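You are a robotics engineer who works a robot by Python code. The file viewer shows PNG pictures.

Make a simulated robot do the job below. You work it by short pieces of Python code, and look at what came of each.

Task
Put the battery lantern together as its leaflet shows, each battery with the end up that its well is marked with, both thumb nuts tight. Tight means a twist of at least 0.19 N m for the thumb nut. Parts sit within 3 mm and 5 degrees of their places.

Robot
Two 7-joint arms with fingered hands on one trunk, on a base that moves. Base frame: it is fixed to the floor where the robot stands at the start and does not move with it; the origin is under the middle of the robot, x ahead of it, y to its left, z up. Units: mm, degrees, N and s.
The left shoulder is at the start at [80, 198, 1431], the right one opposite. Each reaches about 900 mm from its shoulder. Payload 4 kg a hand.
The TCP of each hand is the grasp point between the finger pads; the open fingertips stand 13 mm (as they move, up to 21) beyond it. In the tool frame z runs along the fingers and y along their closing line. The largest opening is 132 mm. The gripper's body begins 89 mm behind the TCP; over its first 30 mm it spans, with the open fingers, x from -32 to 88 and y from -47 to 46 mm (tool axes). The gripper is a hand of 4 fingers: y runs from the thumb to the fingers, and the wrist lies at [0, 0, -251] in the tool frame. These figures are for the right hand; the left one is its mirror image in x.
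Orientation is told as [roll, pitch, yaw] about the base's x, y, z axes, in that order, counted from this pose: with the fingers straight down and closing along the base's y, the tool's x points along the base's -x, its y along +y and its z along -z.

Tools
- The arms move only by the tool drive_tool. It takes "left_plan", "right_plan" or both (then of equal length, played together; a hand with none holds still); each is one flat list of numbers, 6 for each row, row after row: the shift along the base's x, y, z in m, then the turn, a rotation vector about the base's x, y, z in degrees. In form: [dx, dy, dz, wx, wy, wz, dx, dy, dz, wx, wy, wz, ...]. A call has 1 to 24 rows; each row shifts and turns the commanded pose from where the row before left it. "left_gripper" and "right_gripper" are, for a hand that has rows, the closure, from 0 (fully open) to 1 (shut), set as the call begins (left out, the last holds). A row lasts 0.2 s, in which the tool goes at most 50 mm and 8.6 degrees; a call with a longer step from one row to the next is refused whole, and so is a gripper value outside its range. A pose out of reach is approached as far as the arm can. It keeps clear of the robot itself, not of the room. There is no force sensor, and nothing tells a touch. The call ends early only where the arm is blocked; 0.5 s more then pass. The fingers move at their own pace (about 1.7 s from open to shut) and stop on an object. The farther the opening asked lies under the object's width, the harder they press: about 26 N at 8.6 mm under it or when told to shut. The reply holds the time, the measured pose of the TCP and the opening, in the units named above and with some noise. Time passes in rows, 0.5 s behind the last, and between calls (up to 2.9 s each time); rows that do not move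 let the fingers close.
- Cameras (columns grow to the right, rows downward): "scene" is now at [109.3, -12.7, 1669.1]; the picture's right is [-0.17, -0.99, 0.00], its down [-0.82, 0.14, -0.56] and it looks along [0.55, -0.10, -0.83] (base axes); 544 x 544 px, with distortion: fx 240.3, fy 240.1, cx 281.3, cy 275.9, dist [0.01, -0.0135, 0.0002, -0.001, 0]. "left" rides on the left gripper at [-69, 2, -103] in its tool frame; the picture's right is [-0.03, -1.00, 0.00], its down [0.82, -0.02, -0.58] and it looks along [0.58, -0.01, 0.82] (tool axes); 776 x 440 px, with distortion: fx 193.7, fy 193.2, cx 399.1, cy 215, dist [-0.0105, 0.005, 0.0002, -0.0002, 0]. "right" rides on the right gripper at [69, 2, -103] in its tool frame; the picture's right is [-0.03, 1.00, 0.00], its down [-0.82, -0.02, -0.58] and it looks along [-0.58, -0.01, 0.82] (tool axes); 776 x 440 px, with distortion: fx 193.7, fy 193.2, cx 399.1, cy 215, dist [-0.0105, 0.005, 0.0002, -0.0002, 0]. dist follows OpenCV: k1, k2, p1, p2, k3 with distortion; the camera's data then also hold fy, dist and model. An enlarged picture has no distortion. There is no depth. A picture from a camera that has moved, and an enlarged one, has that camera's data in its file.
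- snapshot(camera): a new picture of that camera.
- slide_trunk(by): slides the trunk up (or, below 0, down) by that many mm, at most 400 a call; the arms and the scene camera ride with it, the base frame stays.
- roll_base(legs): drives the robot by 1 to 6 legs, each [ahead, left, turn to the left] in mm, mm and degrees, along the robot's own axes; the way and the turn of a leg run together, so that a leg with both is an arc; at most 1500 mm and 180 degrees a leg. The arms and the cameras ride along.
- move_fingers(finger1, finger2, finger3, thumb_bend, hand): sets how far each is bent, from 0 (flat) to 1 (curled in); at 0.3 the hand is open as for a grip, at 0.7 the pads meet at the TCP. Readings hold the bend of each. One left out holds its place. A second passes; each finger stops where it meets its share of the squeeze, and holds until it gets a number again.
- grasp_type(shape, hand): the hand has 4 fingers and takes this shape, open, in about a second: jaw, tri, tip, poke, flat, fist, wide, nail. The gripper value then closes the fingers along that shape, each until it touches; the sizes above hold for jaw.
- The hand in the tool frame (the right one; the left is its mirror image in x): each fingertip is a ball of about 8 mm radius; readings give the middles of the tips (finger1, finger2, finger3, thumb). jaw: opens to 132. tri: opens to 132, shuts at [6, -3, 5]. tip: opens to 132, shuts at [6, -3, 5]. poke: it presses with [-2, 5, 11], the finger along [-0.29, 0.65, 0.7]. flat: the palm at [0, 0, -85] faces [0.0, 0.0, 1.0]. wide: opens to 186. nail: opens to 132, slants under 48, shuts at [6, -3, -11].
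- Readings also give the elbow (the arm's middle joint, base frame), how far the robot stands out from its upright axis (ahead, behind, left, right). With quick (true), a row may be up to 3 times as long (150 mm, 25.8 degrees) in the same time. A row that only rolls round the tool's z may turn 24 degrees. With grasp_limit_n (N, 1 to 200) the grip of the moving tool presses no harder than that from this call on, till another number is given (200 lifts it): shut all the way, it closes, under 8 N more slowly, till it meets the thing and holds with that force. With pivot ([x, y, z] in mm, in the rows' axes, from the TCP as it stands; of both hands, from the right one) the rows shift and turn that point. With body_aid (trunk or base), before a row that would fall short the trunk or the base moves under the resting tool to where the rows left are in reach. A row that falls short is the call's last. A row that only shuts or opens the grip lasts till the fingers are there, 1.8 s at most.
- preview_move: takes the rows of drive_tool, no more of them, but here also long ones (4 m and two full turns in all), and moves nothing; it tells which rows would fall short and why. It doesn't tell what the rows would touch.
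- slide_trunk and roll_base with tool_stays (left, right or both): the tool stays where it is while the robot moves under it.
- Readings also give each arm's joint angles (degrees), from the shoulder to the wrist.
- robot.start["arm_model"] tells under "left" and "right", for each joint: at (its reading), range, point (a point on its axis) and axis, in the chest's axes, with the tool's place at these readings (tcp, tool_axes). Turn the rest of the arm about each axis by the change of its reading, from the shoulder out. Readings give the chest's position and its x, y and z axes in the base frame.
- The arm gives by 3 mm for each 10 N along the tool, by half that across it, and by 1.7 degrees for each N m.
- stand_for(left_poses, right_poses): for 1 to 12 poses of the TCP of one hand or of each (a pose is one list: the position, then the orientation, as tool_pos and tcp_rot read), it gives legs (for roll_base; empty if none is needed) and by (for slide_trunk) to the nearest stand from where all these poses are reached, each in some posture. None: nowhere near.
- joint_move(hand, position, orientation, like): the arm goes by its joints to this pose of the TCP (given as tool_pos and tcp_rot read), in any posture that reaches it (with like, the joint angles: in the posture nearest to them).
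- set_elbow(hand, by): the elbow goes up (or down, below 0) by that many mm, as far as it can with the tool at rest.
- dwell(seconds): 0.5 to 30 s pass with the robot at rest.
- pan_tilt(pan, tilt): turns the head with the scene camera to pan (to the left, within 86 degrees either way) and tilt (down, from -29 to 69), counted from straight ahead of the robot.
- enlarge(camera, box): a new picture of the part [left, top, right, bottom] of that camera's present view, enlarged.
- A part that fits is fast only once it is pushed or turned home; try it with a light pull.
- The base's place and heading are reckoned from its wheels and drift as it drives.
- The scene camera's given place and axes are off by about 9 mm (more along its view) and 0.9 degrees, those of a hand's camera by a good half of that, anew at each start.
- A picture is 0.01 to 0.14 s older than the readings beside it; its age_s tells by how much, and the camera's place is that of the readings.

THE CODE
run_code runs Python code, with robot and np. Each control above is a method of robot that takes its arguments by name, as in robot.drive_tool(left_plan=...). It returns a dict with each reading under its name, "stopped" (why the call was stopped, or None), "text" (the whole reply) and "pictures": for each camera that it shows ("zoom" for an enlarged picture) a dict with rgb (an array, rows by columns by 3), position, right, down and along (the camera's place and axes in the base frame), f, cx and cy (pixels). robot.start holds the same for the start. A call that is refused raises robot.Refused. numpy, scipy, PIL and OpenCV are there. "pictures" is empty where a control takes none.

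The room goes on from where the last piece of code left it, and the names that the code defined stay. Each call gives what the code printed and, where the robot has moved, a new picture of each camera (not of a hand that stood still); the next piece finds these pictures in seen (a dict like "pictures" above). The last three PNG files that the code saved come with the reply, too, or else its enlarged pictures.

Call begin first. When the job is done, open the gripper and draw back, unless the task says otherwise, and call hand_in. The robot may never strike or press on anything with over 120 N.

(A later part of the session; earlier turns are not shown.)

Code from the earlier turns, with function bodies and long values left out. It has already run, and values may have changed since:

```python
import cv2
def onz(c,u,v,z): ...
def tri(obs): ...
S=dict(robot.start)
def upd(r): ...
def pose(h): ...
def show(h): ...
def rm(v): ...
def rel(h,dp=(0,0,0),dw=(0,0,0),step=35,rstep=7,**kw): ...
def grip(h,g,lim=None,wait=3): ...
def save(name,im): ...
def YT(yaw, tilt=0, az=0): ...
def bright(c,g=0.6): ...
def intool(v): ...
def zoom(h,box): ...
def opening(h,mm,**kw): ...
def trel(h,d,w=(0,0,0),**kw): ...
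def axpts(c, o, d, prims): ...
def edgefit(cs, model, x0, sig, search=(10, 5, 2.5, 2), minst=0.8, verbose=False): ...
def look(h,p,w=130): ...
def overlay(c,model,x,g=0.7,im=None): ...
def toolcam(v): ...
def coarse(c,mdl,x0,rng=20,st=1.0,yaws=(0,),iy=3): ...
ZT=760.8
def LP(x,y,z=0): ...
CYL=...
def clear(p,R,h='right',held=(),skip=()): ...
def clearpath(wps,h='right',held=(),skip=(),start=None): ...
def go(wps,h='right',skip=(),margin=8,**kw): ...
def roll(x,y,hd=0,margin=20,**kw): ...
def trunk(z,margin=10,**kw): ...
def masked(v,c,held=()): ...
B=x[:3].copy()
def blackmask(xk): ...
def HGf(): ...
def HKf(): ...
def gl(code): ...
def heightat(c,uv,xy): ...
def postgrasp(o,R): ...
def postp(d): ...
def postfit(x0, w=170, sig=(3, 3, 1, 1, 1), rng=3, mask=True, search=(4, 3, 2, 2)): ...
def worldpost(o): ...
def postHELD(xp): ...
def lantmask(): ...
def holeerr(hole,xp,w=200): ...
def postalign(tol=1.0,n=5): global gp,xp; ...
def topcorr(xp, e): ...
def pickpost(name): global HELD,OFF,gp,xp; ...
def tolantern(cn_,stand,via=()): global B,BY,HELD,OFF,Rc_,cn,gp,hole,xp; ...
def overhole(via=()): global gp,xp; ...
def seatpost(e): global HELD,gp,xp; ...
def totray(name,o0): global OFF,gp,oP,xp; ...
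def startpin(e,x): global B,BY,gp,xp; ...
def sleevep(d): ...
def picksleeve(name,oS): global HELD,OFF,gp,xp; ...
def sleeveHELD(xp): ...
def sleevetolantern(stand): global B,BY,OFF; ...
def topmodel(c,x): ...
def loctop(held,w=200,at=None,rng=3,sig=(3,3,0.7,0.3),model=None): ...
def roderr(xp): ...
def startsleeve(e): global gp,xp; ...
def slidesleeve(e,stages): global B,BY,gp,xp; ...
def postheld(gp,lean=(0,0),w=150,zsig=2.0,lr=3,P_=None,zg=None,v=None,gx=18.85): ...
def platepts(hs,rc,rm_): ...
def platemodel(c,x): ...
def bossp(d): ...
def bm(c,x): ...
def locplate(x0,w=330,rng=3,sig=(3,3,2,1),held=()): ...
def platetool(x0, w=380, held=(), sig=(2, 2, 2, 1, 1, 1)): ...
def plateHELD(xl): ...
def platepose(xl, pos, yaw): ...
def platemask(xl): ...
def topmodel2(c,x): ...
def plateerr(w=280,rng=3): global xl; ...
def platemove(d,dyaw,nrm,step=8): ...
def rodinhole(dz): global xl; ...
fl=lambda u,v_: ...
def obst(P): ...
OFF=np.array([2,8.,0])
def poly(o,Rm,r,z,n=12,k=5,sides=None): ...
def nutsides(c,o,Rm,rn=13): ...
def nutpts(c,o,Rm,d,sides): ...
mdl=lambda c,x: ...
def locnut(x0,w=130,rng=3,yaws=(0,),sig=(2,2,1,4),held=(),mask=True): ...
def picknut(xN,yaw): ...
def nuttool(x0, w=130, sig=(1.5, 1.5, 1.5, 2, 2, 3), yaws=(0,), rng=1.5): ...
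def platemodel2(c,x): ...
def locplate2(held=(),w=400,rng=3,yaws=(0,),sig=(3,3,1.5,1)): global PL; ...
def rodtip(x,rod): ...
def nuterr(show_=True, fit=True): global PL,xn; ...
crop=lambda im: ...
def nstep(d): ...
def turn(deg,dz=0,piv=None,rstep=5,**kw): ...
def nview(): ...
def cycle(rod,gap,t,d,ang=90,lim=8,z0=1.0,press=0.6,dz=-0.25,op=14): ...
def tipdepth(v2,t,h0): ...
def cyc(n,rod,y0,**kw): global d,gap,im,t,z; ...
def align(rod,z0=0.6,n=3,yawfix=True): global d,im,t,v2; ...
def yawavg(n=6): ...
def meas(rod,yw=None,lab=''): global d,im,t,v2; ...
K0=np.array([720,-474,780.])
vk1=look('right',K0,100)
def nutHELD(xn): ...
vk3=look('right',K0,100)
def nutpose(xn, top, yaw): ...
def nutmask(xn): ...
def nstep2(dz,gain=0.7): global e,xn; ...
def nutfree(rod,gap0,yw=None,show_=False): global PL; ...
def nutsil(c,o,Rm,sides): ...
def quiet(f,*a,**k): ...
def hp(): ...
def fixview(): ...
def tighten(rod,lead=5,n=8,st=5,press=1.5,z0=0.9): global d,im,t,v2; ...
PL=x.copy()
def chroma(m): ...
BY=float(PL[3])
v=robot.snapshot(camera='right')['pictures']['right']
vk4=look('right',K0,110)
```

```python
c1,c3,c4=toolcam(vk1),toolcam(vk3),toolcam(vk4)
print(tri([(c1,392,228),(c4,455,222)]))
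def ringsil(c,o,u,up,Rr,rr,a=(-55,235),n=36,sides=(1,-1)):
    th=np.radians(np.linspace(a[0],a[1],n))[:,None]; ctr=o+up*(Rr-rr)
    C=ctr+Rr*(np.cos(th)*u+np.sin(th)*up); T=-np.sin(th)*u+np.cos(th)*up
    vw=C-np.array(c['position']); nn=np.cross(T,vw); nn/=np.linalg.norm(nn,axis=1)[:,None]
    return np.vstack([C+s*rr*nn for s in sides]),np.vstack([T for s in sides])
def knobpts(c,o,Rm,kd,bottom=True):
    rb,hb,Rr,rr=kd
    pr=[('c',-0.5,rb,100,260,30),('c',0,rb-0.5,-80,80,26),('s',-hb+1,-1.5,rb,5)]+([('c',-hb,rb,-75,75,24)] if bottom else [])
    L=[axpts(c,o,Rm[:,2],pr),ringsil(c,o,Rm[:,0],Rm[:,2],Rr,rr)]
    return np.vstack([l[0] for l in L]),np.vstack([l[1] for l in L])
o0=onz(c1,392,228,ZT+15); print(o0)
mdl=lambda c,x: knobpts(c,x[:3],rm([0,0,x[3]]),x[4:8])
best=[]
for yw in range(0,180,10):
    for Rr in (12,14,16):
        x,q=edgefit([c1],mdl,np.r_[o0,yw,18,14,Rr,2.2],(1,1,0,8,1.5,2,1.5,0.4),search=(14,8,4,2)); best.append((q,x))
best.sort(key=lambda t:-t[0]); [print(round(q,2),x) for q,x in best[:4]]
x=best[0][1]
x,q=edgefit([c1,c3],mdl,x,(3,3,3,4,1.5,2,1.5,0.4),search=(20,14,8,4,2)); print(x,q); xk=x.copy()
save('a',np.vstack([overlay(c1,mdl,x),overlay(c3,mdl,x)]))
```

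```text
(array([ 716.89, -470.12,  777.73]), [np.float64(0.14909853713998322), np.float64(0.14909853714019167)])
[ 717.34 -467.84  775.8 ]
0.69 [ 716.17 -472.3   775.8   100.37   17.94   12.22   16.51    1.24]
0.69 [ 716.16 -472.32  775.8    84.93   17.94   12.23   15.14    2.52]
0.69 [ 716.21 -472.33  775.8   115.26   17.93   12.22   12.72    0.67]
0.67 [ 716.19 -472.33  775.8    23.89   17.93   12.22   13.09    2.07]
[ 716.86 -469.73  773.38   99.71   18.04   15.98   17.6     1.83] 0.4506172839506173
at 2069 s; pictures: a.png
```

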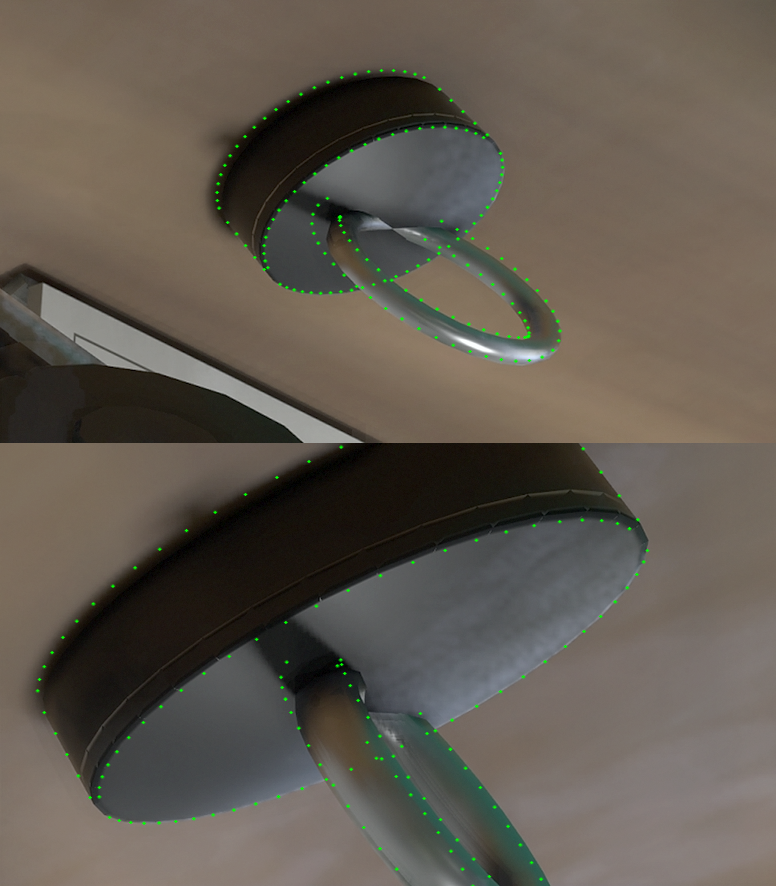

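```python
def ringsil(c,o,u,up,Rr,rr,hc,a=(-50,230),n=36,sides=(1,-1)):
    th=np.radians(np.linspace(a[0],a[1],n))[:,None]; ctr=o+up*hc
    C=ctr+Rr*(np.cos(th)*u+np.sin(th)*up); T=-np.sin(th)*u+np.cos(th)*up
    vw=C-np.array(c['position']); nn=np.cross(T,vw); nn/=np.linalg.norm(nn,axis=1)[:,None]
    return np.vstack([C+s*rr*nn for s in sides]),np.vstack([T for s in sides])
def knobpts(c,o,Rm,kd,bottom=False,ring=True):
    rb,hb,Rr,rr,hc=kd
    pr=[('c',-0.5,rb,100,260,30),('c',0,rb-0.5,-80,80,26),('s',-hb+1,-1.5,rb,5)]+([('c',-hb,rb,-75,75,24)] if bottom else [])
    L=[axpts(c,o,Rm[:,2],pr)]+([ringsil(c,o,Rm[:,0],Rm[:,2],Rr,rr,hc)] if ring else [])
    return np.vstack([l[0] for l in L]),np.vstack([l[1] for l in L])
mdl=lambda c,x: knobpts(c,x[:3],rm([0,0,x[3]]),x[4:9])
best=[]
for yw in (90,100,110):
    for Rr in (14,15,16):
        x,q=edgefit([c1,c3],mdl,np.r_[xk[:3],yw,18,12.5,Rr,2.3,Rr+1.5],(1,1,1,8,0.3,0,1.5,0.4,2),search=(14,8,4,2,2)); best.append((q,x))
best.sort(key=lambda t:-t[0]); [print(round(q,2),x) for q,x in best[:4]]
x=best[0][1]; xk=x.copy(); KD=x[4:9].copy()
mk=lambda c,x: knobpts(c,x[:3],rm([0,0,x[3]]),KD)
x4=coarse(c4,mk,xk[:4],5,0.4); x4,q=edgefit([c4],mk,x4,(2,2,0.5,4),search=(5,3,2,2)); print(x4,q)
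save('a',np.vstack([np.hstack([overlay(c1,mdl,x),overlay(c3,mdl,x)]),np.hstack([overlay(c4,mk,x4)]*2)]))
```

```text
0.62 [ 716.86 -469.78  773.42  100.75   18.03   12.5    16.03    1.94   17.99]
0.61 [ 716.86 -469.76  773.41  100.74   18.03   12.5    16.03    1.94   17.98]
0.59 [ 716.86 -469.75  773.4   100.69   18.03   12.5    16.05    1.95   17.95]
0.48 [ 716.86 -469.45  773.23   88.02   18.07   12.5    13.67    1.96   16.6 ]
[ 717.77 -471.48  772.52  100.77] 0.8333333333333334
at 2069 s; pictures: a.png
```

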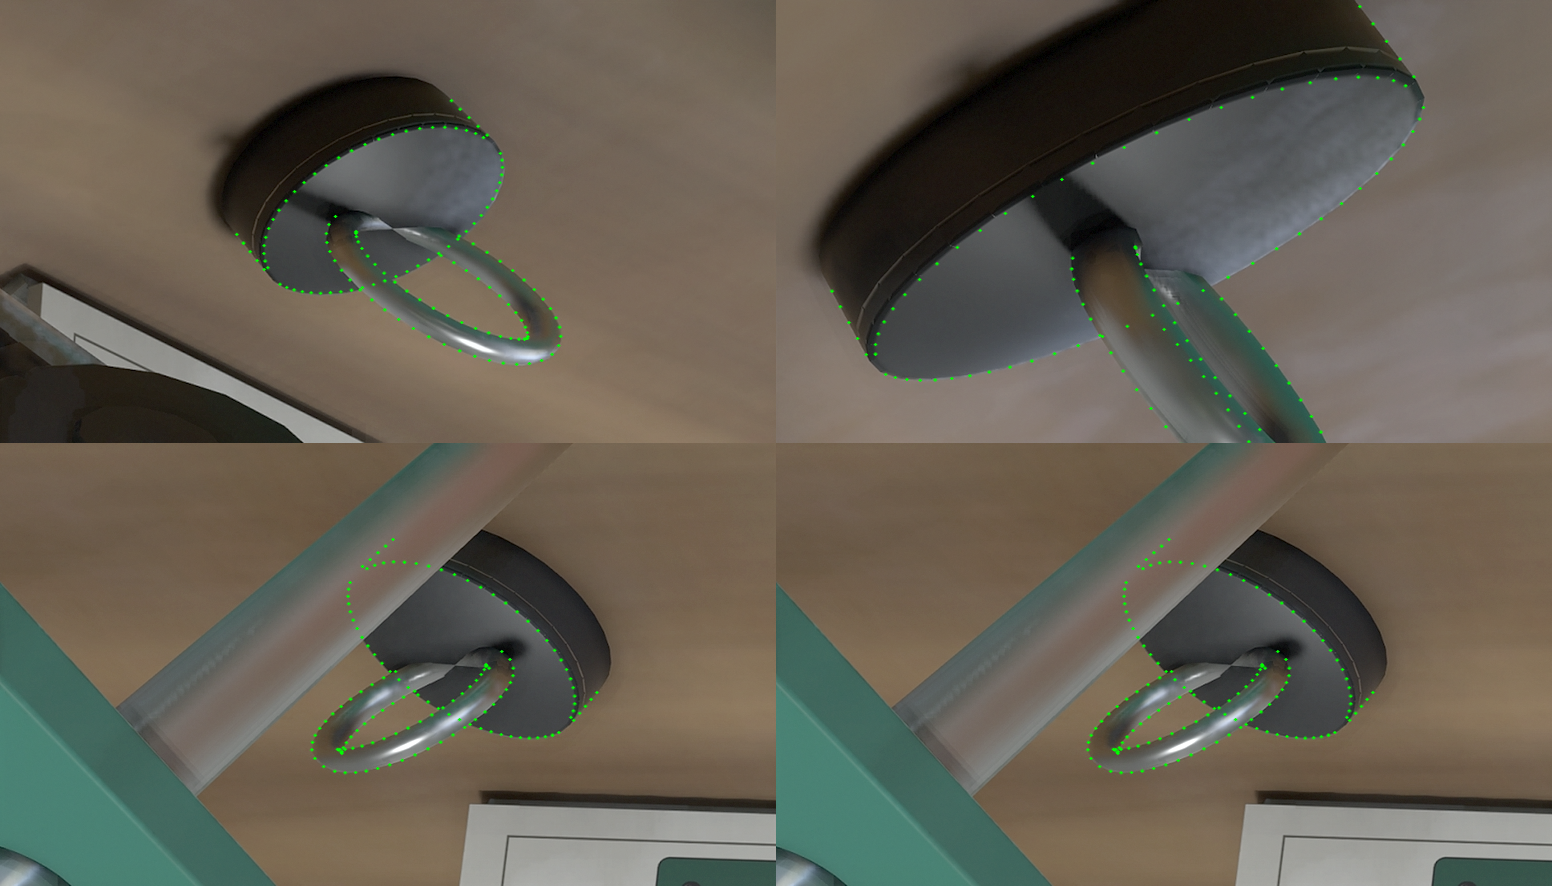

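```python
XK=x4.copy(); XK[2]=773.2; CYL['knob']=([XK[0]-OFF[0],XK[1]-OFF[1]],18,809)
opening('right',40,wait=0)
go([(np.array([660,-250,1020.]),YT(0,5,0)),(np.array([640,-480,1030.]),YT(-80))])
res=[]
for yw in range(-200,141,10):
    for tl,az in [(0,0)]+[(t_,a_) for t_ in (6,12) for a_ in (0,45,90,135,180,270)]:
        Rn=YT(yw,tl,az); pt=XK[:3]-[0,0,4.3]-Rn@[0,0,5.2]
        c=clear(pt,Rn,skip=('table','knob')); res.append((c[0][0],yw,tl,az,c[:2]))
for tl in (0,6,12):
    r_=sorted([r for r in res if r[2]==tl],key=lambda r:-r[0])[:6]; [print(a) for a in r_]
```

```text
open 40.0 tips [[18.7, 27.6, 5.4], [-17.5, 27.6, 4.9], [-17.5, -27.7, 5.3], [17.5, -27.6, 5.2]] [0.58, 0.58, 0.58, 0.58]
clear [(50.5, 'spigot'), (60.0, 'boss'), (69.7, 'nut+1'), (73.3, 'rod+1')]
right pos [639.9, -480.9, 1032.7] rot [0.1, -0.1, -79.8] open 40.4 q [3.7, 26.1, 64.0, 15.5, 49.4, -133.5, 36.4] t 2076.3 stopped None
(9.0, -200, 0, 0, [(9.0, 'leaflet'), (14.2, 'stand')])
(8.9, -170, 0, 0, [(8.9, 'leaflet'), (14.2, 'stand')])
(8.2, -190, 0, 0, [(8.2, 'leaflet'), (18.4, 'stand')])
(8.2, -180, 0, 0, [(8.2, 'leaflet'), (18.4, 'stand')])
(5.9, -160, 0, 0, [(5.9, 'leaflet'), (10.5, 'stand')])
(3.8, 140, 0, 0, [(3.8, 'leaflet'), (6.9, 'base')])
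(10.2, -170, 6, 270, [(10.2, 'leaflet'), (14.5, 'stand')])
(9.5, -190, 6, 270, [(9.5, 'leaflet'), (18.4, 'plate')])
(9.2, -200, 6, 45, [(9.2, 'plate'), (10.8, 'leaflet')])
(9.2, -190, 6, 45, [(9.2, 'plate'), (14.4, 'leaflet')])
(9.2, -180, 6, 45, [(9.2, 'plate'), (12.3, 'leaflet')])
(8.9, -170, 6, 45, [(8.9, 'leaflet'), (9.2, 'plate')])
(10.2, -190, 12, 270, [(10.2, 'leaflet'), (16.5, 'plate')])
(9.4, -170, 12, 270, [(9.4, 'leaflet'), (15.0, 'stand')])
(8.8, -180, 12, 270, [(8.8, 'leaflet'), (16.5, 'plate')])
(8.0, -160, 12, 270, [(8.0, 'leaflet'), (9.5, 'base')])
(7.2, -200, 12, 270, [(7.2, 'leaflet'), (13.4, 'stand')])
(7.0, -170, 12, 90, [(7.0, 'leaflet'), (13.0, 'stand')])
at 2076 s; pictures: scene, right
```

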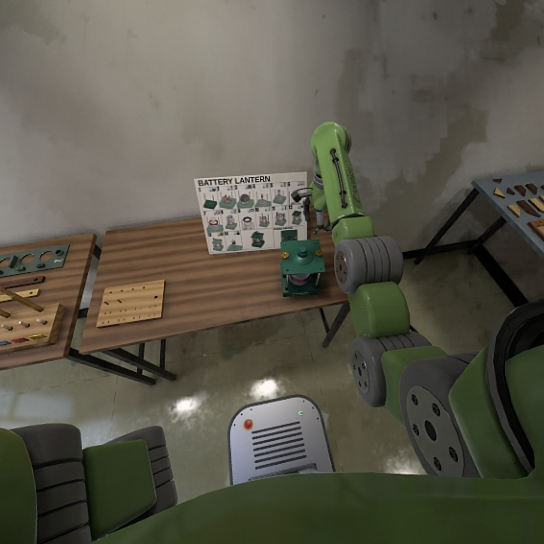

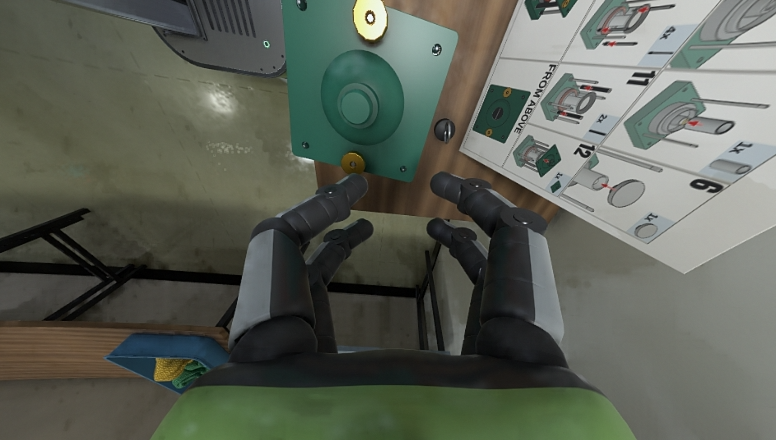

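```python
opening('right',14,wait=0)
res=[]
RCk=XK[:3]+[0,0,18]
for yw in (XK[3]-180,XK[3]):
    for tl,az in [(0,0)]+[(t_,a_) for t_ in (5,8,12,16,20) for a_ in range(0,360,15)]:
        Rn=YT(yw,tl,az); pt=RCk-Rn@[0,0,5.2]
        c=clear(pt,Rn,skip=('table','knob')); res.append((c[0][0],round(yw),tl,az,c[:3]))
for tl in (0,5,8,12,16,20):
    r_=sorted([r for r in res if r[2]==tl],key=lambda r:-r[0])[:3]; [print(a) for a in r_]
```

```text
open 13.2 tips [[18.6, 8.8, 2.3], [-17.2, 9.3, 3.2], [-18.2, -9.9, 2.7], [18.3, -11.6, 2.6]] [0.7, 0.7, 0.7, 0.66]
(7.3, -79, 0, 0, [(7.3, 'plate'), (17.9, 'post1-1'), (19.3, 'base')])
(7.3, 101, 0, 0, [(7.3, 'plate'), (18.1, 'post1-1'), (20.4, 'base')])
(15.8, -79, 5, 210, [(15.8, 'plate'), (16.3, 'leaflet'), (21.3, 'base')])
(15.8, 101, 5, 210, [(15.8, 'plate'), (16.0, 'leaflet'), (21.6, 'post1-1')])
(15.7, -79, 5, 150, [(15.7, 'leaflet'), (16.8, 'plate'), (21.8, 'post1-1')])
(15.3, -79, 8, 120, [(15.3, 'leaflet'), (17.0, 'plate'), (22.3, 'post1-1')])
(15.2, -79, 8, 225, [(15.2, 'leaflet'), (18.1, 'plate'), (21.5, 'base')])
(15.0, 101, 8, 120, [(15.0, 'leaflet'), (17.0, 'plate'), (22.6, 'post1-1')])
(15.4, -79, 12, 105, [(15.4, 'leaflet'), (16.1, 'plate'), (19.9, 'post1-1')])
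(15.2, -79, 12, 240, [(15.2, 'leaflet'), (18.1, 'plate'), (21.0, 'base')])
(15.0, 101, 12, 105, [(15.0, 'leaflet'), (16.1, 'plate'), (20.5, 'post1-1')])
(14.3, -79, 16, 255, [(14.3, 'plate'), (17.5, 'leaflet'), (19.0, 'base')])
(14.3, 101, 16, 255, [(14.3, 'plate'), (17.2, 'leaflet'), (20.1, 'base')])
(13.4, -79, 16, 105, [(13.4, 'leaflet'), (18.7, 'post1-1'), (19.2, 'plate')])
(16.4, -79, 20, 255, [(16.4, 'leaflet'), (16.7, 'plate'), (18.8, 'base')])
(16.1, 101, 20, 255, [(16.1, 'leaflet'), (16.7, 'plate'), (19.9, 'base')])
(12.0, -79, 20, 90, [(12.0, 'plate'), (13.9, 'post1-1'), (16.7, 'leaflet')])
at 2078 s; pictures: scene, right
```

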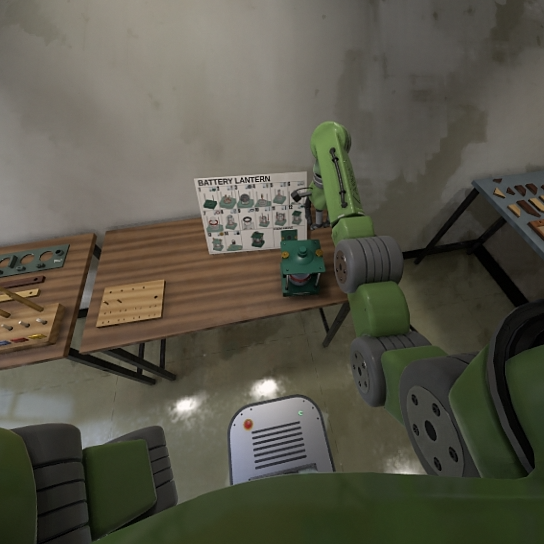

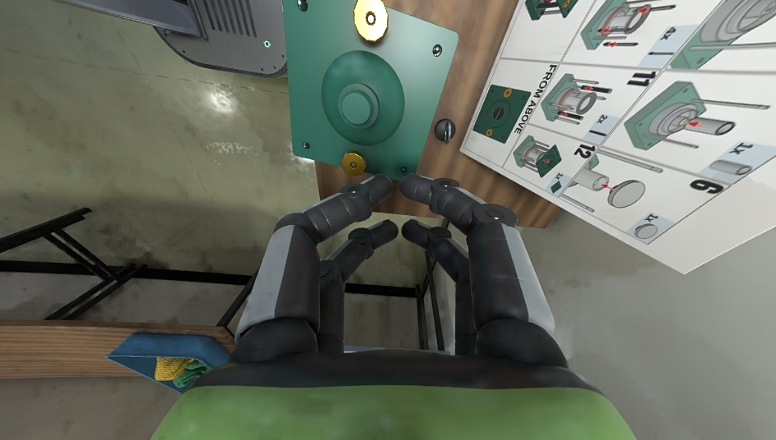

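```python
print(tri([(c1,42,286),(c4,470,362)]))
go([(np.array([625,-470,1060.]),YT(-79))])
roll(105,-345); trunk(1295); show('right'); print(S['right_elbow'])
Rk=YT(XK[3]-180,5,190)
go([(np.array([745,-490,965.]),Rk)],fix=1)
opening('right',16,wait=1)
mk=lambda c,x: knobpts(c,x[:3],rm([0,0,x[3]]),KD)
def locknob(x0,w=110,rng=5,sig=(2,2,1,4),held=()):
    v=look('right',x0[:3]+[0,0,12],w); c=masked(v,toolcam(v),held)
    x=coarse(c,mk,np.array(x0,float),rng,0.4) if rng else np.array(x0,float); x,q=edgefit([c],mk,x,sig,search=(5,3,2,2)); p,R=v['tool']
    print('knob',x,'q %.2f'%q,'ring centre in tool',R.T@(x[:3]+[0,0,18]-p)); return x,R.T@(x[:3]+[0,0,18]-p),overlay(c,mk,x,0.6)
x,t,im=locknob(XK,rng=9); save('a',im)
vl=look('right',np.array([760,-505,765.]),110); save('b',bright(vl,0.7))
```

```text
(array([ 755.55, -502.15,  765.6 ]), [np.float64(0.12568334314909016), np.float64(0.12568334314896681)])
clear [(67.4, 'spigot'), (75.7, 'boss'), (89.1, 'nut-1'), (91.4, 'dome')]
right pos [626.6, -471.0, 1059.9] rot [0.1, -0.1, -79.2] open 14.2 q [2.6, 24.0, 72.1, 12.3, 52.9, -138.6, 40.5] t 2078.5 stopped None
robot [105.3, -345.6, 1.0] [107.1, -345.7, 1349.9] None
chest [105.3, -345.2, 1297.3] None
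right pos [720.8, -559.2, 1005.3] rot [-0.1, -0.2, -79.2] open 14.2 q [2.6, 24.0, 71.7, 12.5, 52.8, -138.5, 40.4] t 2081.7 stopped None
[416.2, -547.7, 1195.1]
clear [(65.8, 'plate'), (73.2, 'leaflet'), (73.4, 'post1-1'), (94.2, 'dome')]
right pos [745.3, -490.1, 966.1] rot [-5.3, 0.3, -79.3] open 14.3 q [-4.4, 40.0, 48.8, 13.2, 51.4, -136.7, 46.1] t 2084.1 stopped None
open 15.7 tips [[17.8, 15.9, 5.1], [-17.2, 16.4, 6.0], [-17.5, -16.3, 5.3], [17.6, -16.3, 4.7]] [0.65, 0.66, 0.66, 0.65]
knob [ 717.91 -470.08  774.09  100.75] q 0.80 ring centre in tool [ 24.04  -7.53 176.  ]
at 2085 s; pictures: scene, right, left, a.png, b.png
```

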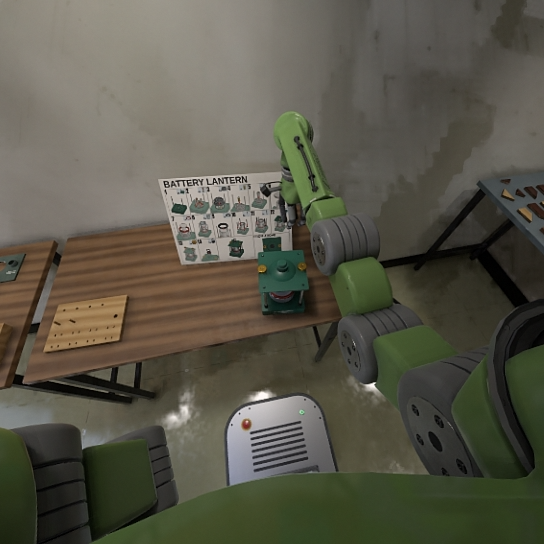

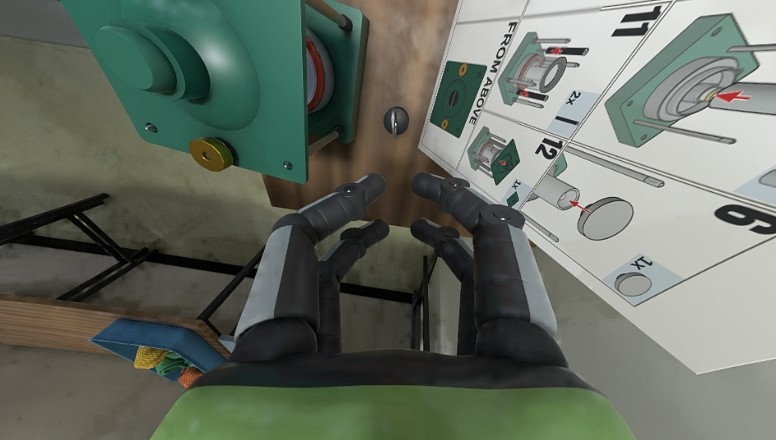

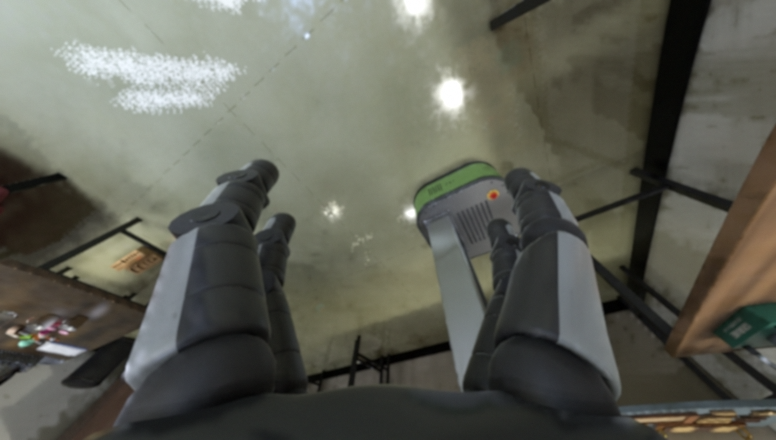

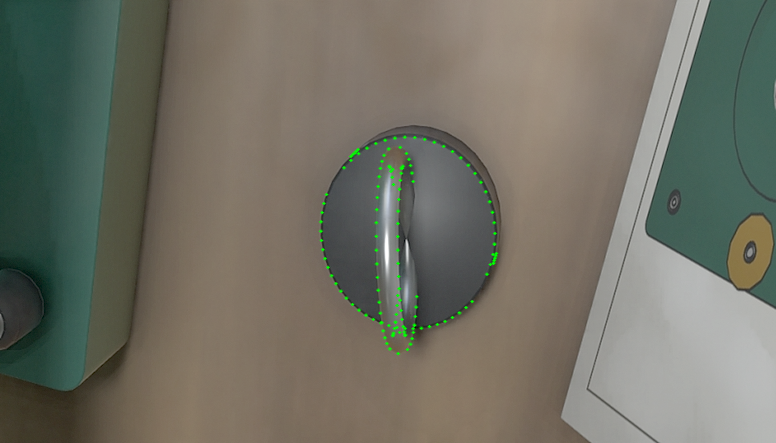

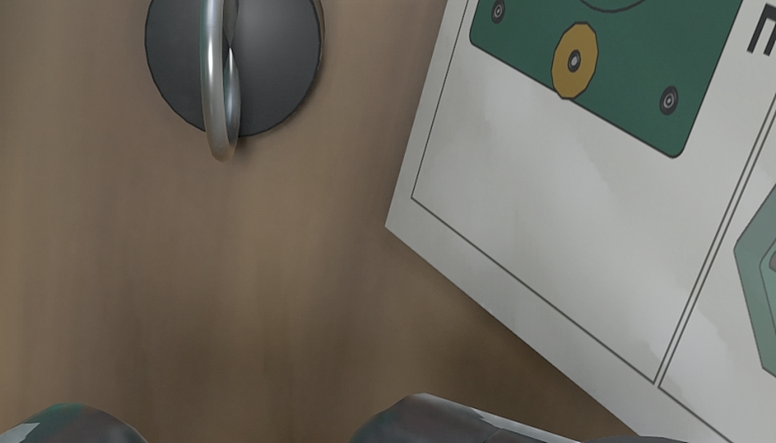

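```python
XK=x.copy(); XK[2]=773.4
xp,q,v,im=locplate2(w=420,rng=4); print(xp,q)
ptk=lambda x: x[:3]+[0,0,18]-Rk@[0.4,0.2,5.2]
go([(ptk(XK)+[18,-3,100],Rk),(ptk(XK)+[8,-1,50],Rk)],fix=1,step=15,margin=8)
x,t,im=locknob(XK,rng=3); save('a',im); XK=x.copy(); print(S['right_elbow'])
print(clearpath([(ptk(XK)+[1,0,30],Rk),(ptk(XK),Rk)],skip=('knob',)))
```

```text
[ 595.15 -431.57  925.3    -5.51] 0.31761006289308175
clear [(12.3, 'plate'), (24.6, 'knob'), (28.4, 'post1-1'), (32.2, 'leaflet')]
right pos [724.6, -470.3, 847.3] rot [-5.1, 0.3, -79.3] open 15.6 q [-6.5, 30.5, 42.6, 20.8, 42.6, -122.7, 39.2] t 2088.9 stopped None
knob [ 717.81 -470.01  773.91  100.74] q 0.79 ring centre in tool [ 1.26 -1.67 55.76]
[439.1, -508.8, 1115.0]
[(12.0, 'plate'), (14.9, 'leaflet'), (19.5, 'base'), (20.2, 'post1-1')]
at 2089 s; pictures: scene, right, a.png
```

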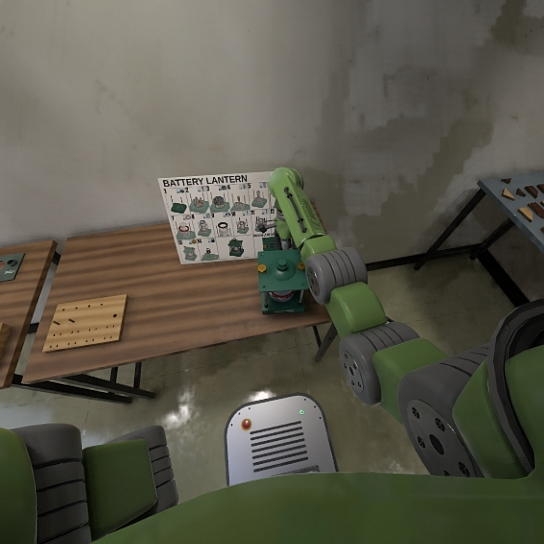

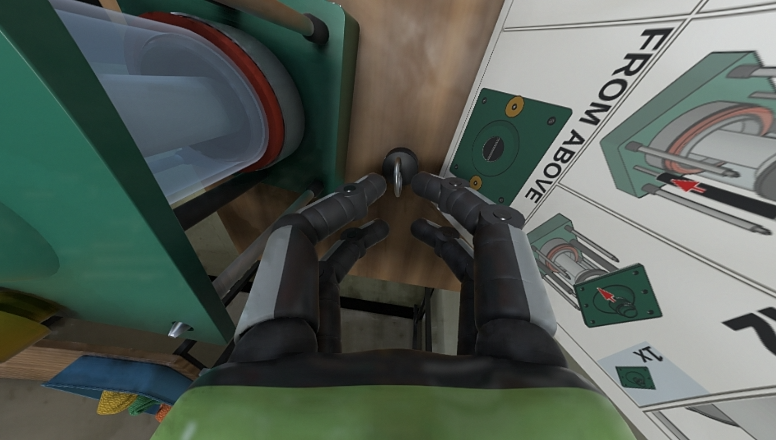

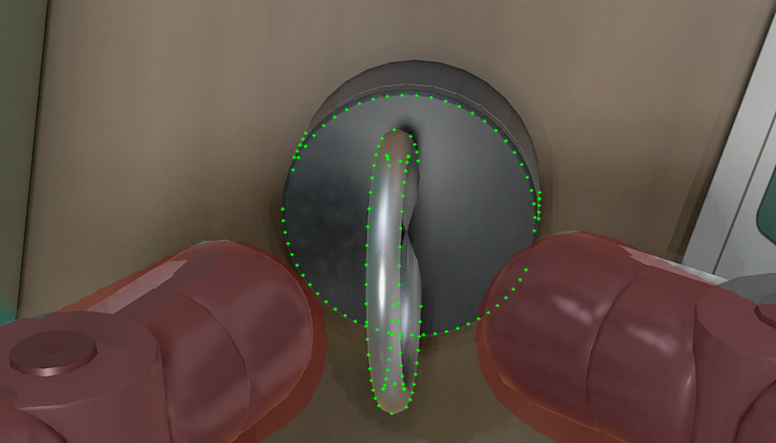

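```python
trel('right',t-[0.4,0.2,5.2+10],step=12); upd(robot.dwell(seconds=0.5))
x,t,im=locknob(XK,rng=2,w=130)
trel('right',t-[0.4,0.2,5.2],step=5); upd(robot.dwell(seconds=0.5))
for i in range(3):
    x,t,im=locknob(x,rng=1.5,w=130); e=t-[0.4,0.2,5.2]
    if np.abs(e).max()<0.6: break
    trel('right',e*0.8); upd(robot.dwell(seconds=0.5))
save('a',im); print(clear(*pose('right'),skip=('knob',))[:3])
```

```text
knob [ 718.2  -470.66  775.49  100.76] q 0.60 ring centre in tool [ 1.2   0.07 12.97]
knob [ 717.62 -470.49  775.54  100.73] q 0.59 ring centre in tool [0.25 0.05 4.27]
knob [ 718.07 -470.18  776.07  100.72] q 0.55 ring centre in tool [1.15 0.78 5.38]
knob [ 717.77 -469.54  775.14  100.77] q 0.51 ring centre in tool [0.32 0.   5.28]
[(15.2, 'leaflet'), (17.6, 'plate'), (20.4, 'base')]
at 2095 s; pictures: scene, right, a.png
```

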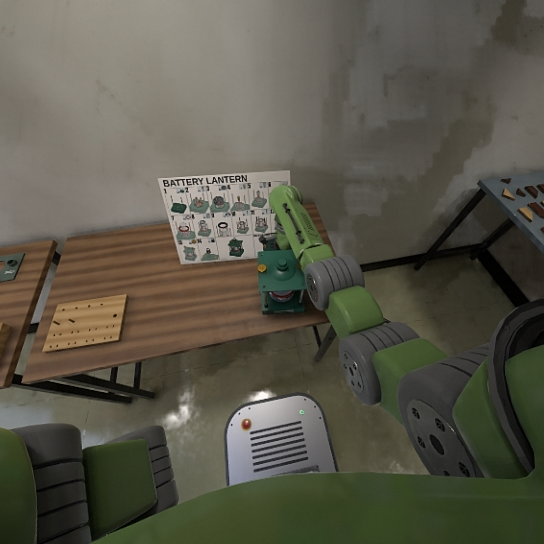

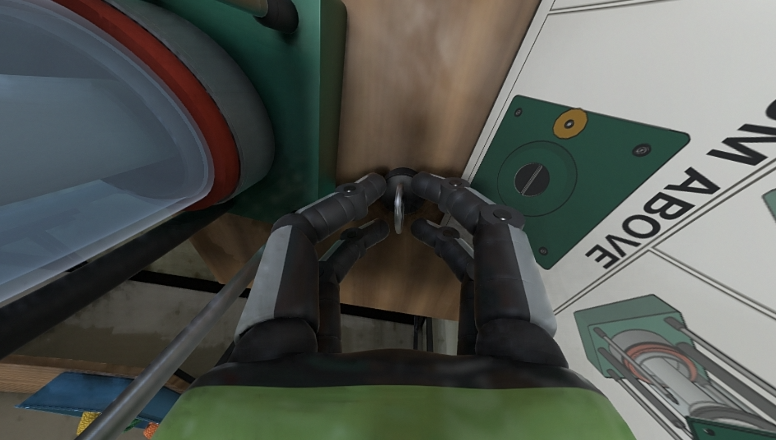

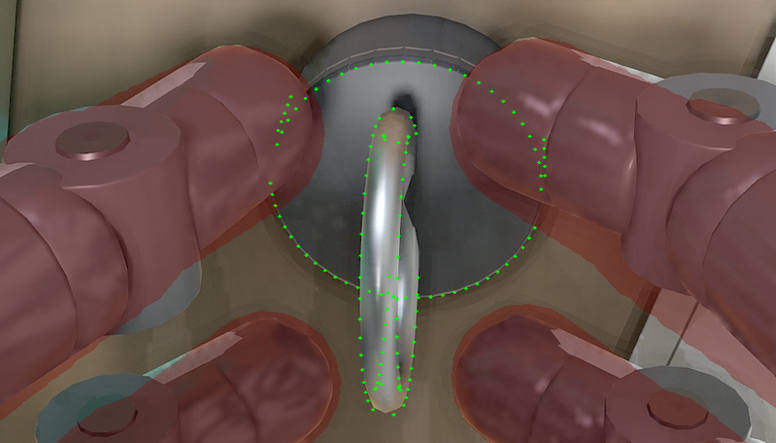

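```python
trel('right',[-0.4,0,0.7]); 
grip('right',1.0,lim=10,wait=4)
z=zoom('right',[330,160,470,250]); save('b',bright(z,0.6))
rel('right',[1.3,0.2,15],step=5); upd(robot.dwell(seconds=0.5))
def knobtool(x0,w=130,sig=(1.5,1.5,1,6,6,3),rng=1.5):
    p,R=pose('right'); v=look('right',p+R@(x0[:3]-[0,0,12]),w); ct=intool(v); m=masked(v,ct); Rb_=np.diag([1.,-1,-1])
    # x: ring centre in the tool frame and turns about tool x, y, z
    def mdl(c,x):
        Rm=rm(x[3:6])@Rb_; return knobpts(c,x[:3]-18*Rm[:,2],Rm,KD)
    out=[]
    for ax in (0,5,-5):
        xx=np.array(x0,float); xx[3]+=ax; out.append(edgefit([m],mdl,xx,sig,search=(10,6,3,2,2)))
    x,q=max(out,key=lambda t:t[1]); print('knob in tool',x,'q %.2f'%q); return x,q,overlay(m,mdl,x,0.6)
kx,q,im=knobtool(np.array([0.3,0,5.5,0,0,0.])); save('a',im); print(S['right_fingertips'])
```

```text
open 0.0 tips [[17.2, 7.4, 4.9], [-17.9, 7.6, 4.6], [-18.5, -6.5, 5.2], [19.4, -5.7, 4.1]] [0.7, 0.7, 0.7, 0.7]
knob in tool [ 1.24 -0.02  5.18 -1.79 -4.94 -0.01] q 0.22
[[18.2, 6.1, 5.7], [-18.1, 7.3, 5.4], [-18.5, -6.9, 3.9], [19.1, -5.1, 4.8]]
at 2100 s; pictures: scene, right, b.png, a.png
```

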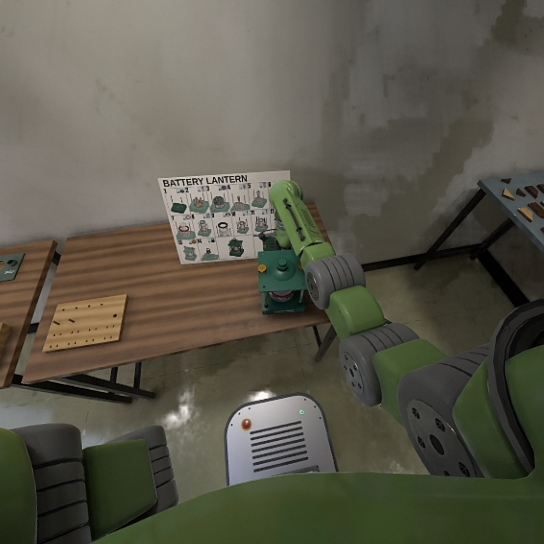

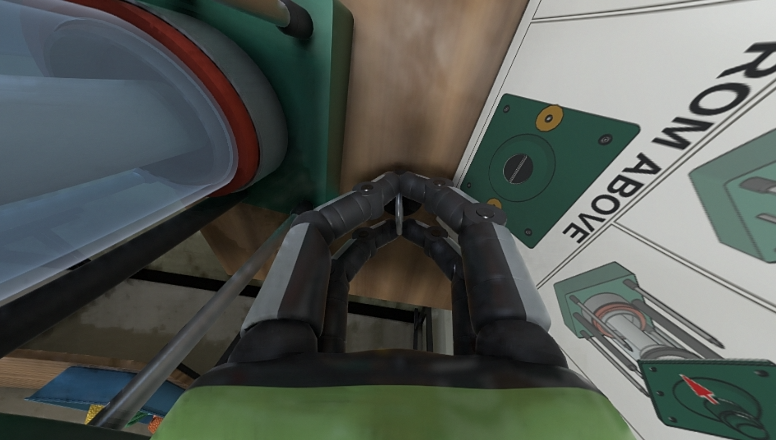

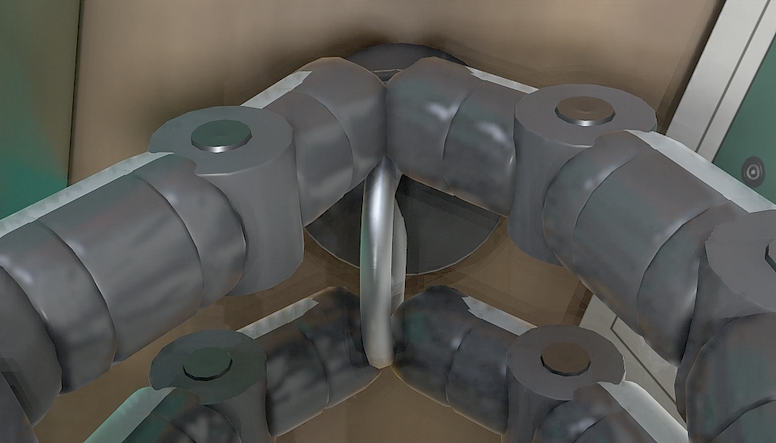

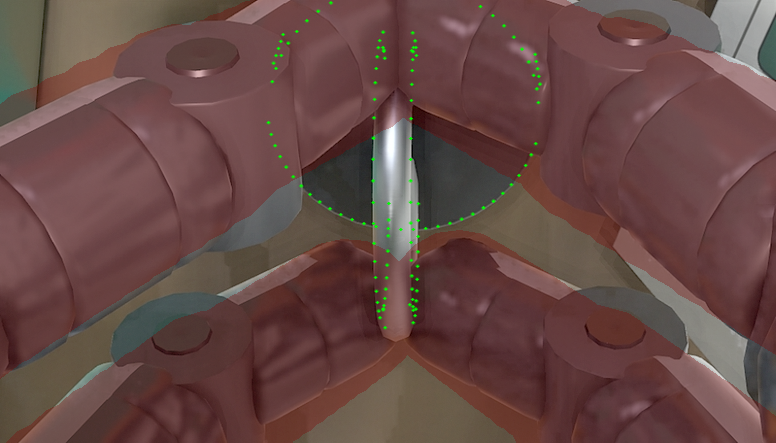

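```python
z2=zoom('right',[330,160,470,250])
HELD=[(np.array([0,0,29.]),np.array([0,0,29.1]),19)]
p,R=pose('right')
go([(p+[10,0,35],R),(p+[20,-5,90],R),(p+[25,-15,170],R)],step=15,skip=('knob','table'),margin=8)
z3=zoom('right',[330,160,470,250])
save('a',np.vstack([np.hstack([bright(z,0.6),bright(z2,0.6)]),np.hstack([bright(z3,0.6),bright(z3,0.4)])]))
```

```text
clear [(16.3, 'plate'), (24.7, 'leaflet'), (26.4, 'post1-1'), (32.3, 'stand')]
right pos [745.8, -484.5, 983.6] rot [-4.9, 0.5, -79.3] open 0.0 q [-4.8, 42.3, 53.2, 7.3, 52.3, -137.7, 47.3] t 2104.9 stopped None
at 2105 s; pictures: scene, right, a.png
```

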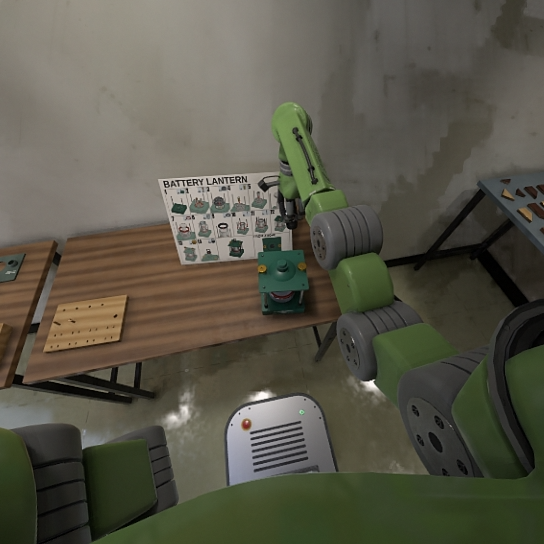

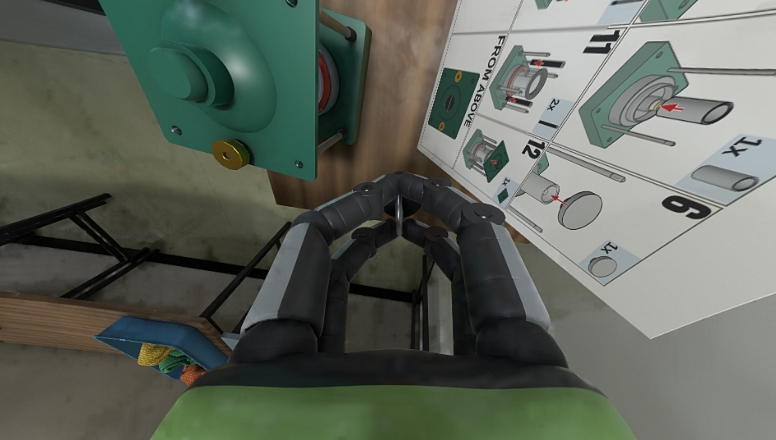

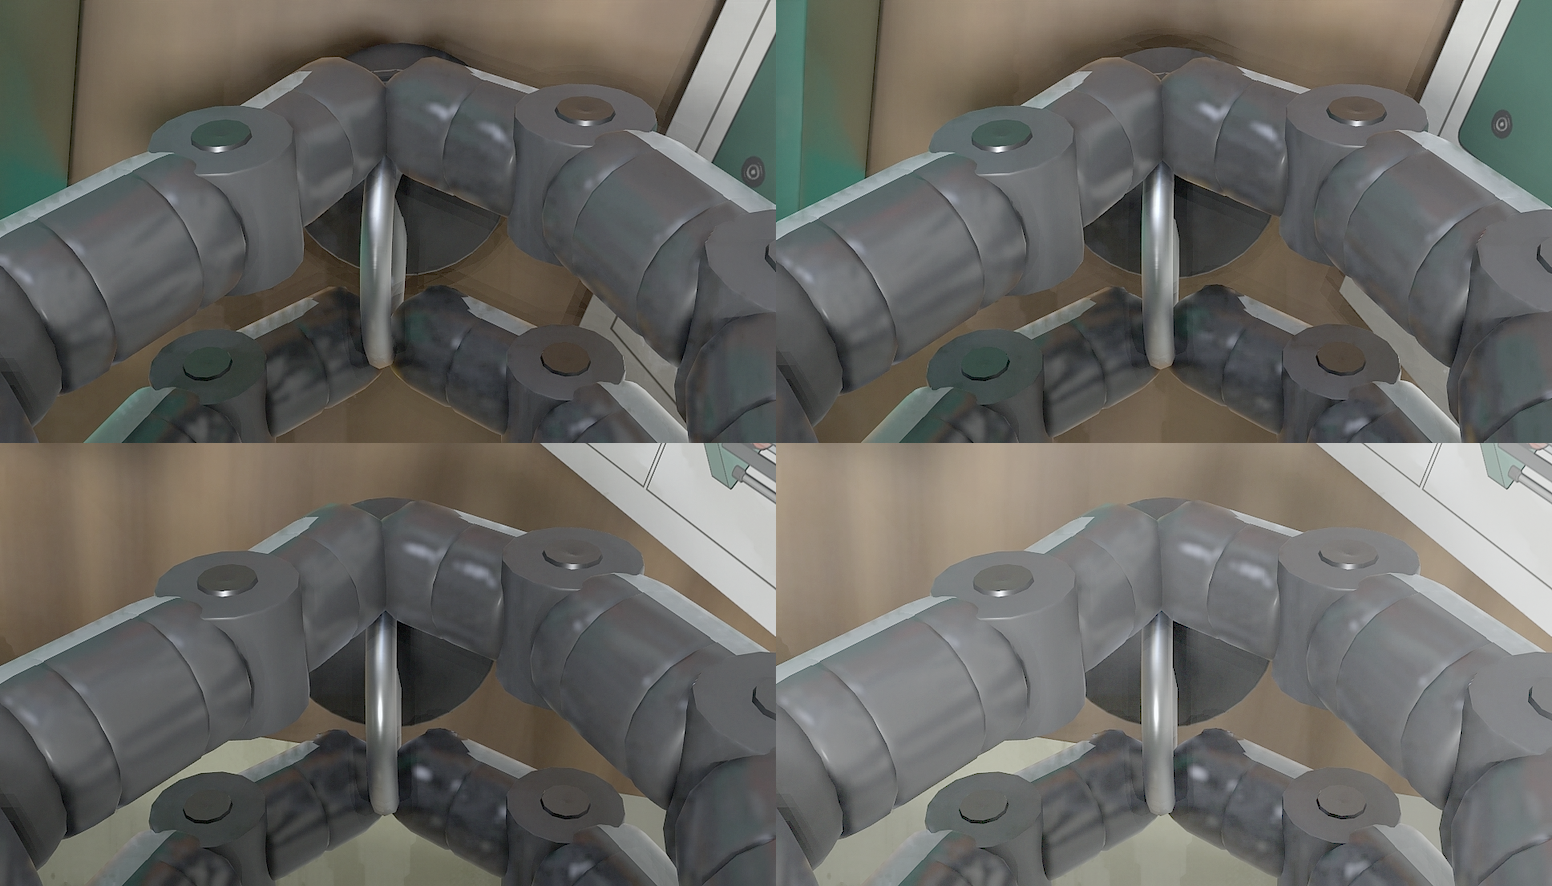

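```python
CYL.pop('knob',None)
trunk(1360); roll(40,-325); show('right')
Rn=YT(BY-90)
go([(np.array([640,-445,1045.]),Rn),(LP(0,0,128.8+38+25+35.7),Rn)],fix=1,step=15)
def kmask(kx):
    a=rm(kx[3:6])@[0,0,1.]; return [('cyl',kx[:3]+18*a,kx[:3]+30.5*a,18.5)]
def kvis(c,x):
    Rm=rm(x[3:6])@np.diag([1.,-1,-1]); o=x[:3]-18*Rm[:,2]
    L=[axpts(c,o,Rm[:,2],[('c',-0.3,17.9,118,170,16),('c',-0.3,17.9,192,242,16),('c',-12.3,17.9,-19,12,14)]),ringsil(c,o,Rm[:,0],Rm[:,2],16,2,18,a=(68,118),n=14)]
    # the far end of the ring's outline
    cp=np.array(c['position'])-x[:3]; a0=np.arctan2(cp@Rm[:,2],cp@Rm[:,0]); a=a0+np.arccos(18/np.linalg.norm(cp))
    e=x[:3]+18*(np.cos(a)*Rm[:,0]+np.sin(a)*Rm[:,2]); L.append((np.array([e+s*Rm[:,1] for s in(-.3,-.1,.1,.3)]),np.tile(Rm[:,1],(4,1))))
    return np.vstack([l[0] for l in L]),np.vstack([l[1] for l in L])
def knobtool(x0,sig=(0.8,0.8,1.0,4,4,1.5)):
    z=zoom('right',[340,160,460,250]); c=intool(z)
    x,q=edgefit([c],kvis,x0,sig,search=(8,5,3,2,2)); Rm=rm(x[3:6]); print('knob in tool',x,'q %.2f'%q,'bottom',x[:3]+Rm@[0,0,30.5]); return x,q,overlay(c,kvis,x,0.6)
kx,q,im=knobtool(np.array([0.3,0,5.5,0,0,0.])); save('a',im)
x,q,v,im=locplate2(kmask(kx),w=420,rng=6); print(x,q); save('b',im)
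```

```text
chest [105.6, -345.4, 1357.4] None
robot [34.8, -325.2, 1.1] [35.0, -322.1, 1356.8] None
right pos [678.2, -461.6, 1072.2] rot [-4.7, 0.2, -79.1] open 0.0 q [-4.9, 42.4, 53.8, 6.6, 52.0, -137.3, 47.0] t 2108.3 stopped None
clear [(12.4, 'spigot'), (22.4, 'boss'), (41.1, 'dome'), (50.6, 'plate')]
right pos [593.1, -432.5, 1023.4] rot [0.0, 0.4, -95.3] open 0.0 q [-9.5, 2.7, 84.7, 20.7, 53.1, -138.1, 68.5] t 2113.1 stopped None
knob in tool [-1.85 -0.03  5.68 -0.84  3.79  0.71] q 0.83 bottom [ 0.16  0.43 36.11]
[ 595.31 -432.15  924.32   -5.42] 0.5471698113207547
at 2113 s; pictures: scene, right, left, a.png, b.png
```

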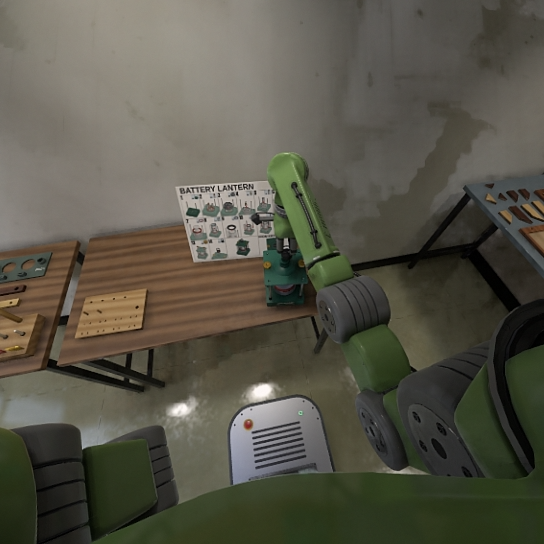

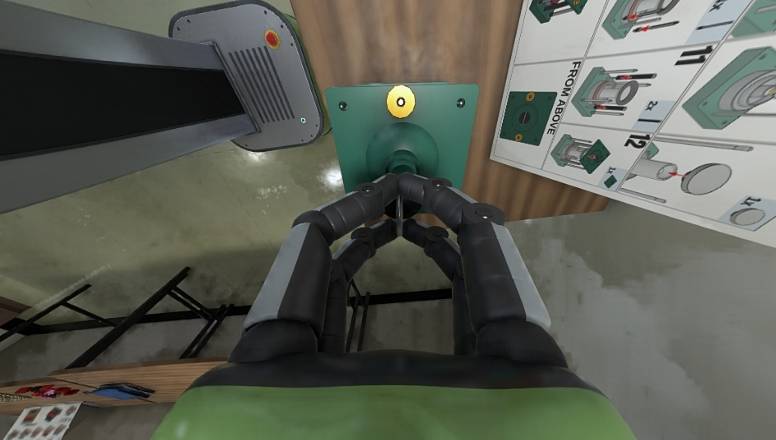

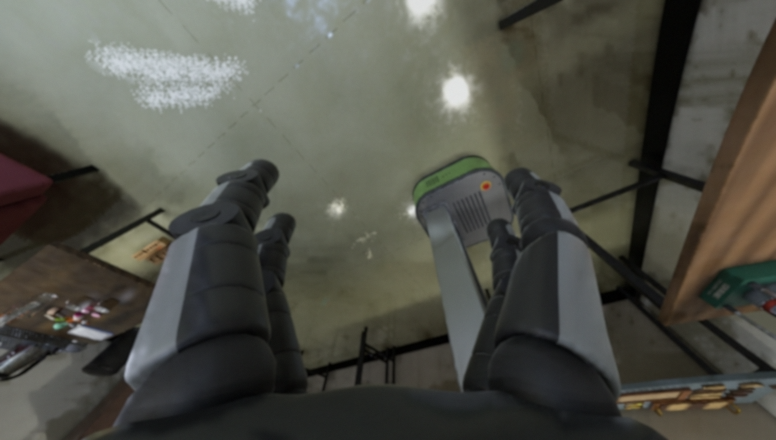

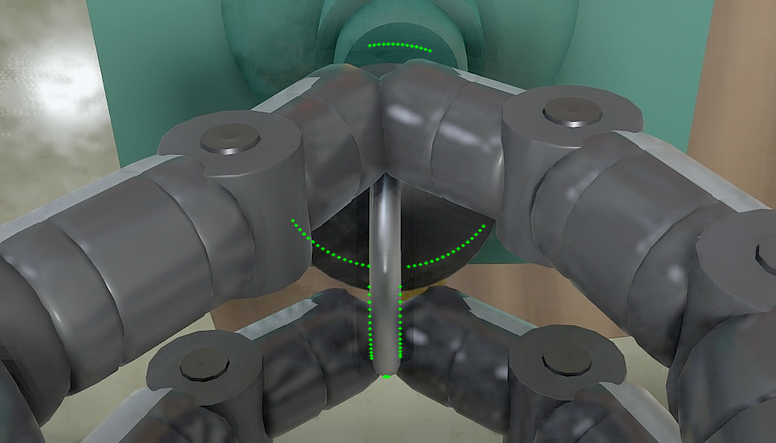

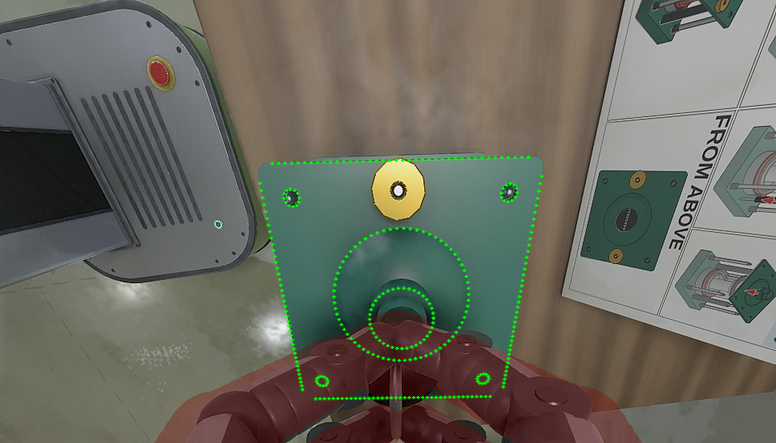

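```python
PL=x.copy(); B[:2]=PL[:2]; B[2]=PL[2]-128.8; BY=float(PL[3])
def knobtool(x0,sig=(1.5,0.8,1.0,4,5,1.5),dxs=(0,),dys=(0,)):
    z=zoom('right',[340,160,460,250]); c=intool(z); out=[]
    for dx in dxs:
        for dy in dys:
            out.append(edgefit([c],kvis,np.array(x0)+[dx,0,0,0,dy,0],sig,search=(6,4,3,2,2)))
    x,q=max(out,key=lambda t:t[1]); Rm=rm(x[3:6]); print('knob in tool',x,'q %.2f'%q,'bottom',x[:3]+Rm@[0,0,30.5]); return x,q,overlay(c,kvis,x,0.6),out
kx,q,im,out=knobtool(np.array([-1.8,0,5.7,-0.8,0,0.5]),dxs=(0,),dys=(-4,-6,-8,-10)); save('a',im); [print(a,b) for a,b in out]
save('b',bright(zoom('right',[370,160,430,200]),0.5))
```

```text
knob in tool [-0.38 -0.05  4.05 -0.54 -6.01  1.15] q 0.81 bottom [-3.58  0.21 34.38]
[-0.38 -0.05  4.05 -0.54 -6.01  1.15] 0.8076923076923077
[-0.38 -0.05  4.06 -0.55 -6.02  1.13] 0.8076923076923077
[-3.02 -0.13  6.96 -0.52 -5.31  0.7 ] 0.7948717948717948
[-3.86 -0.49  7.92  0.97 -8.06  1.38] 0.5769230769230769
at 2113 s; pictures: a.png, b.png
```

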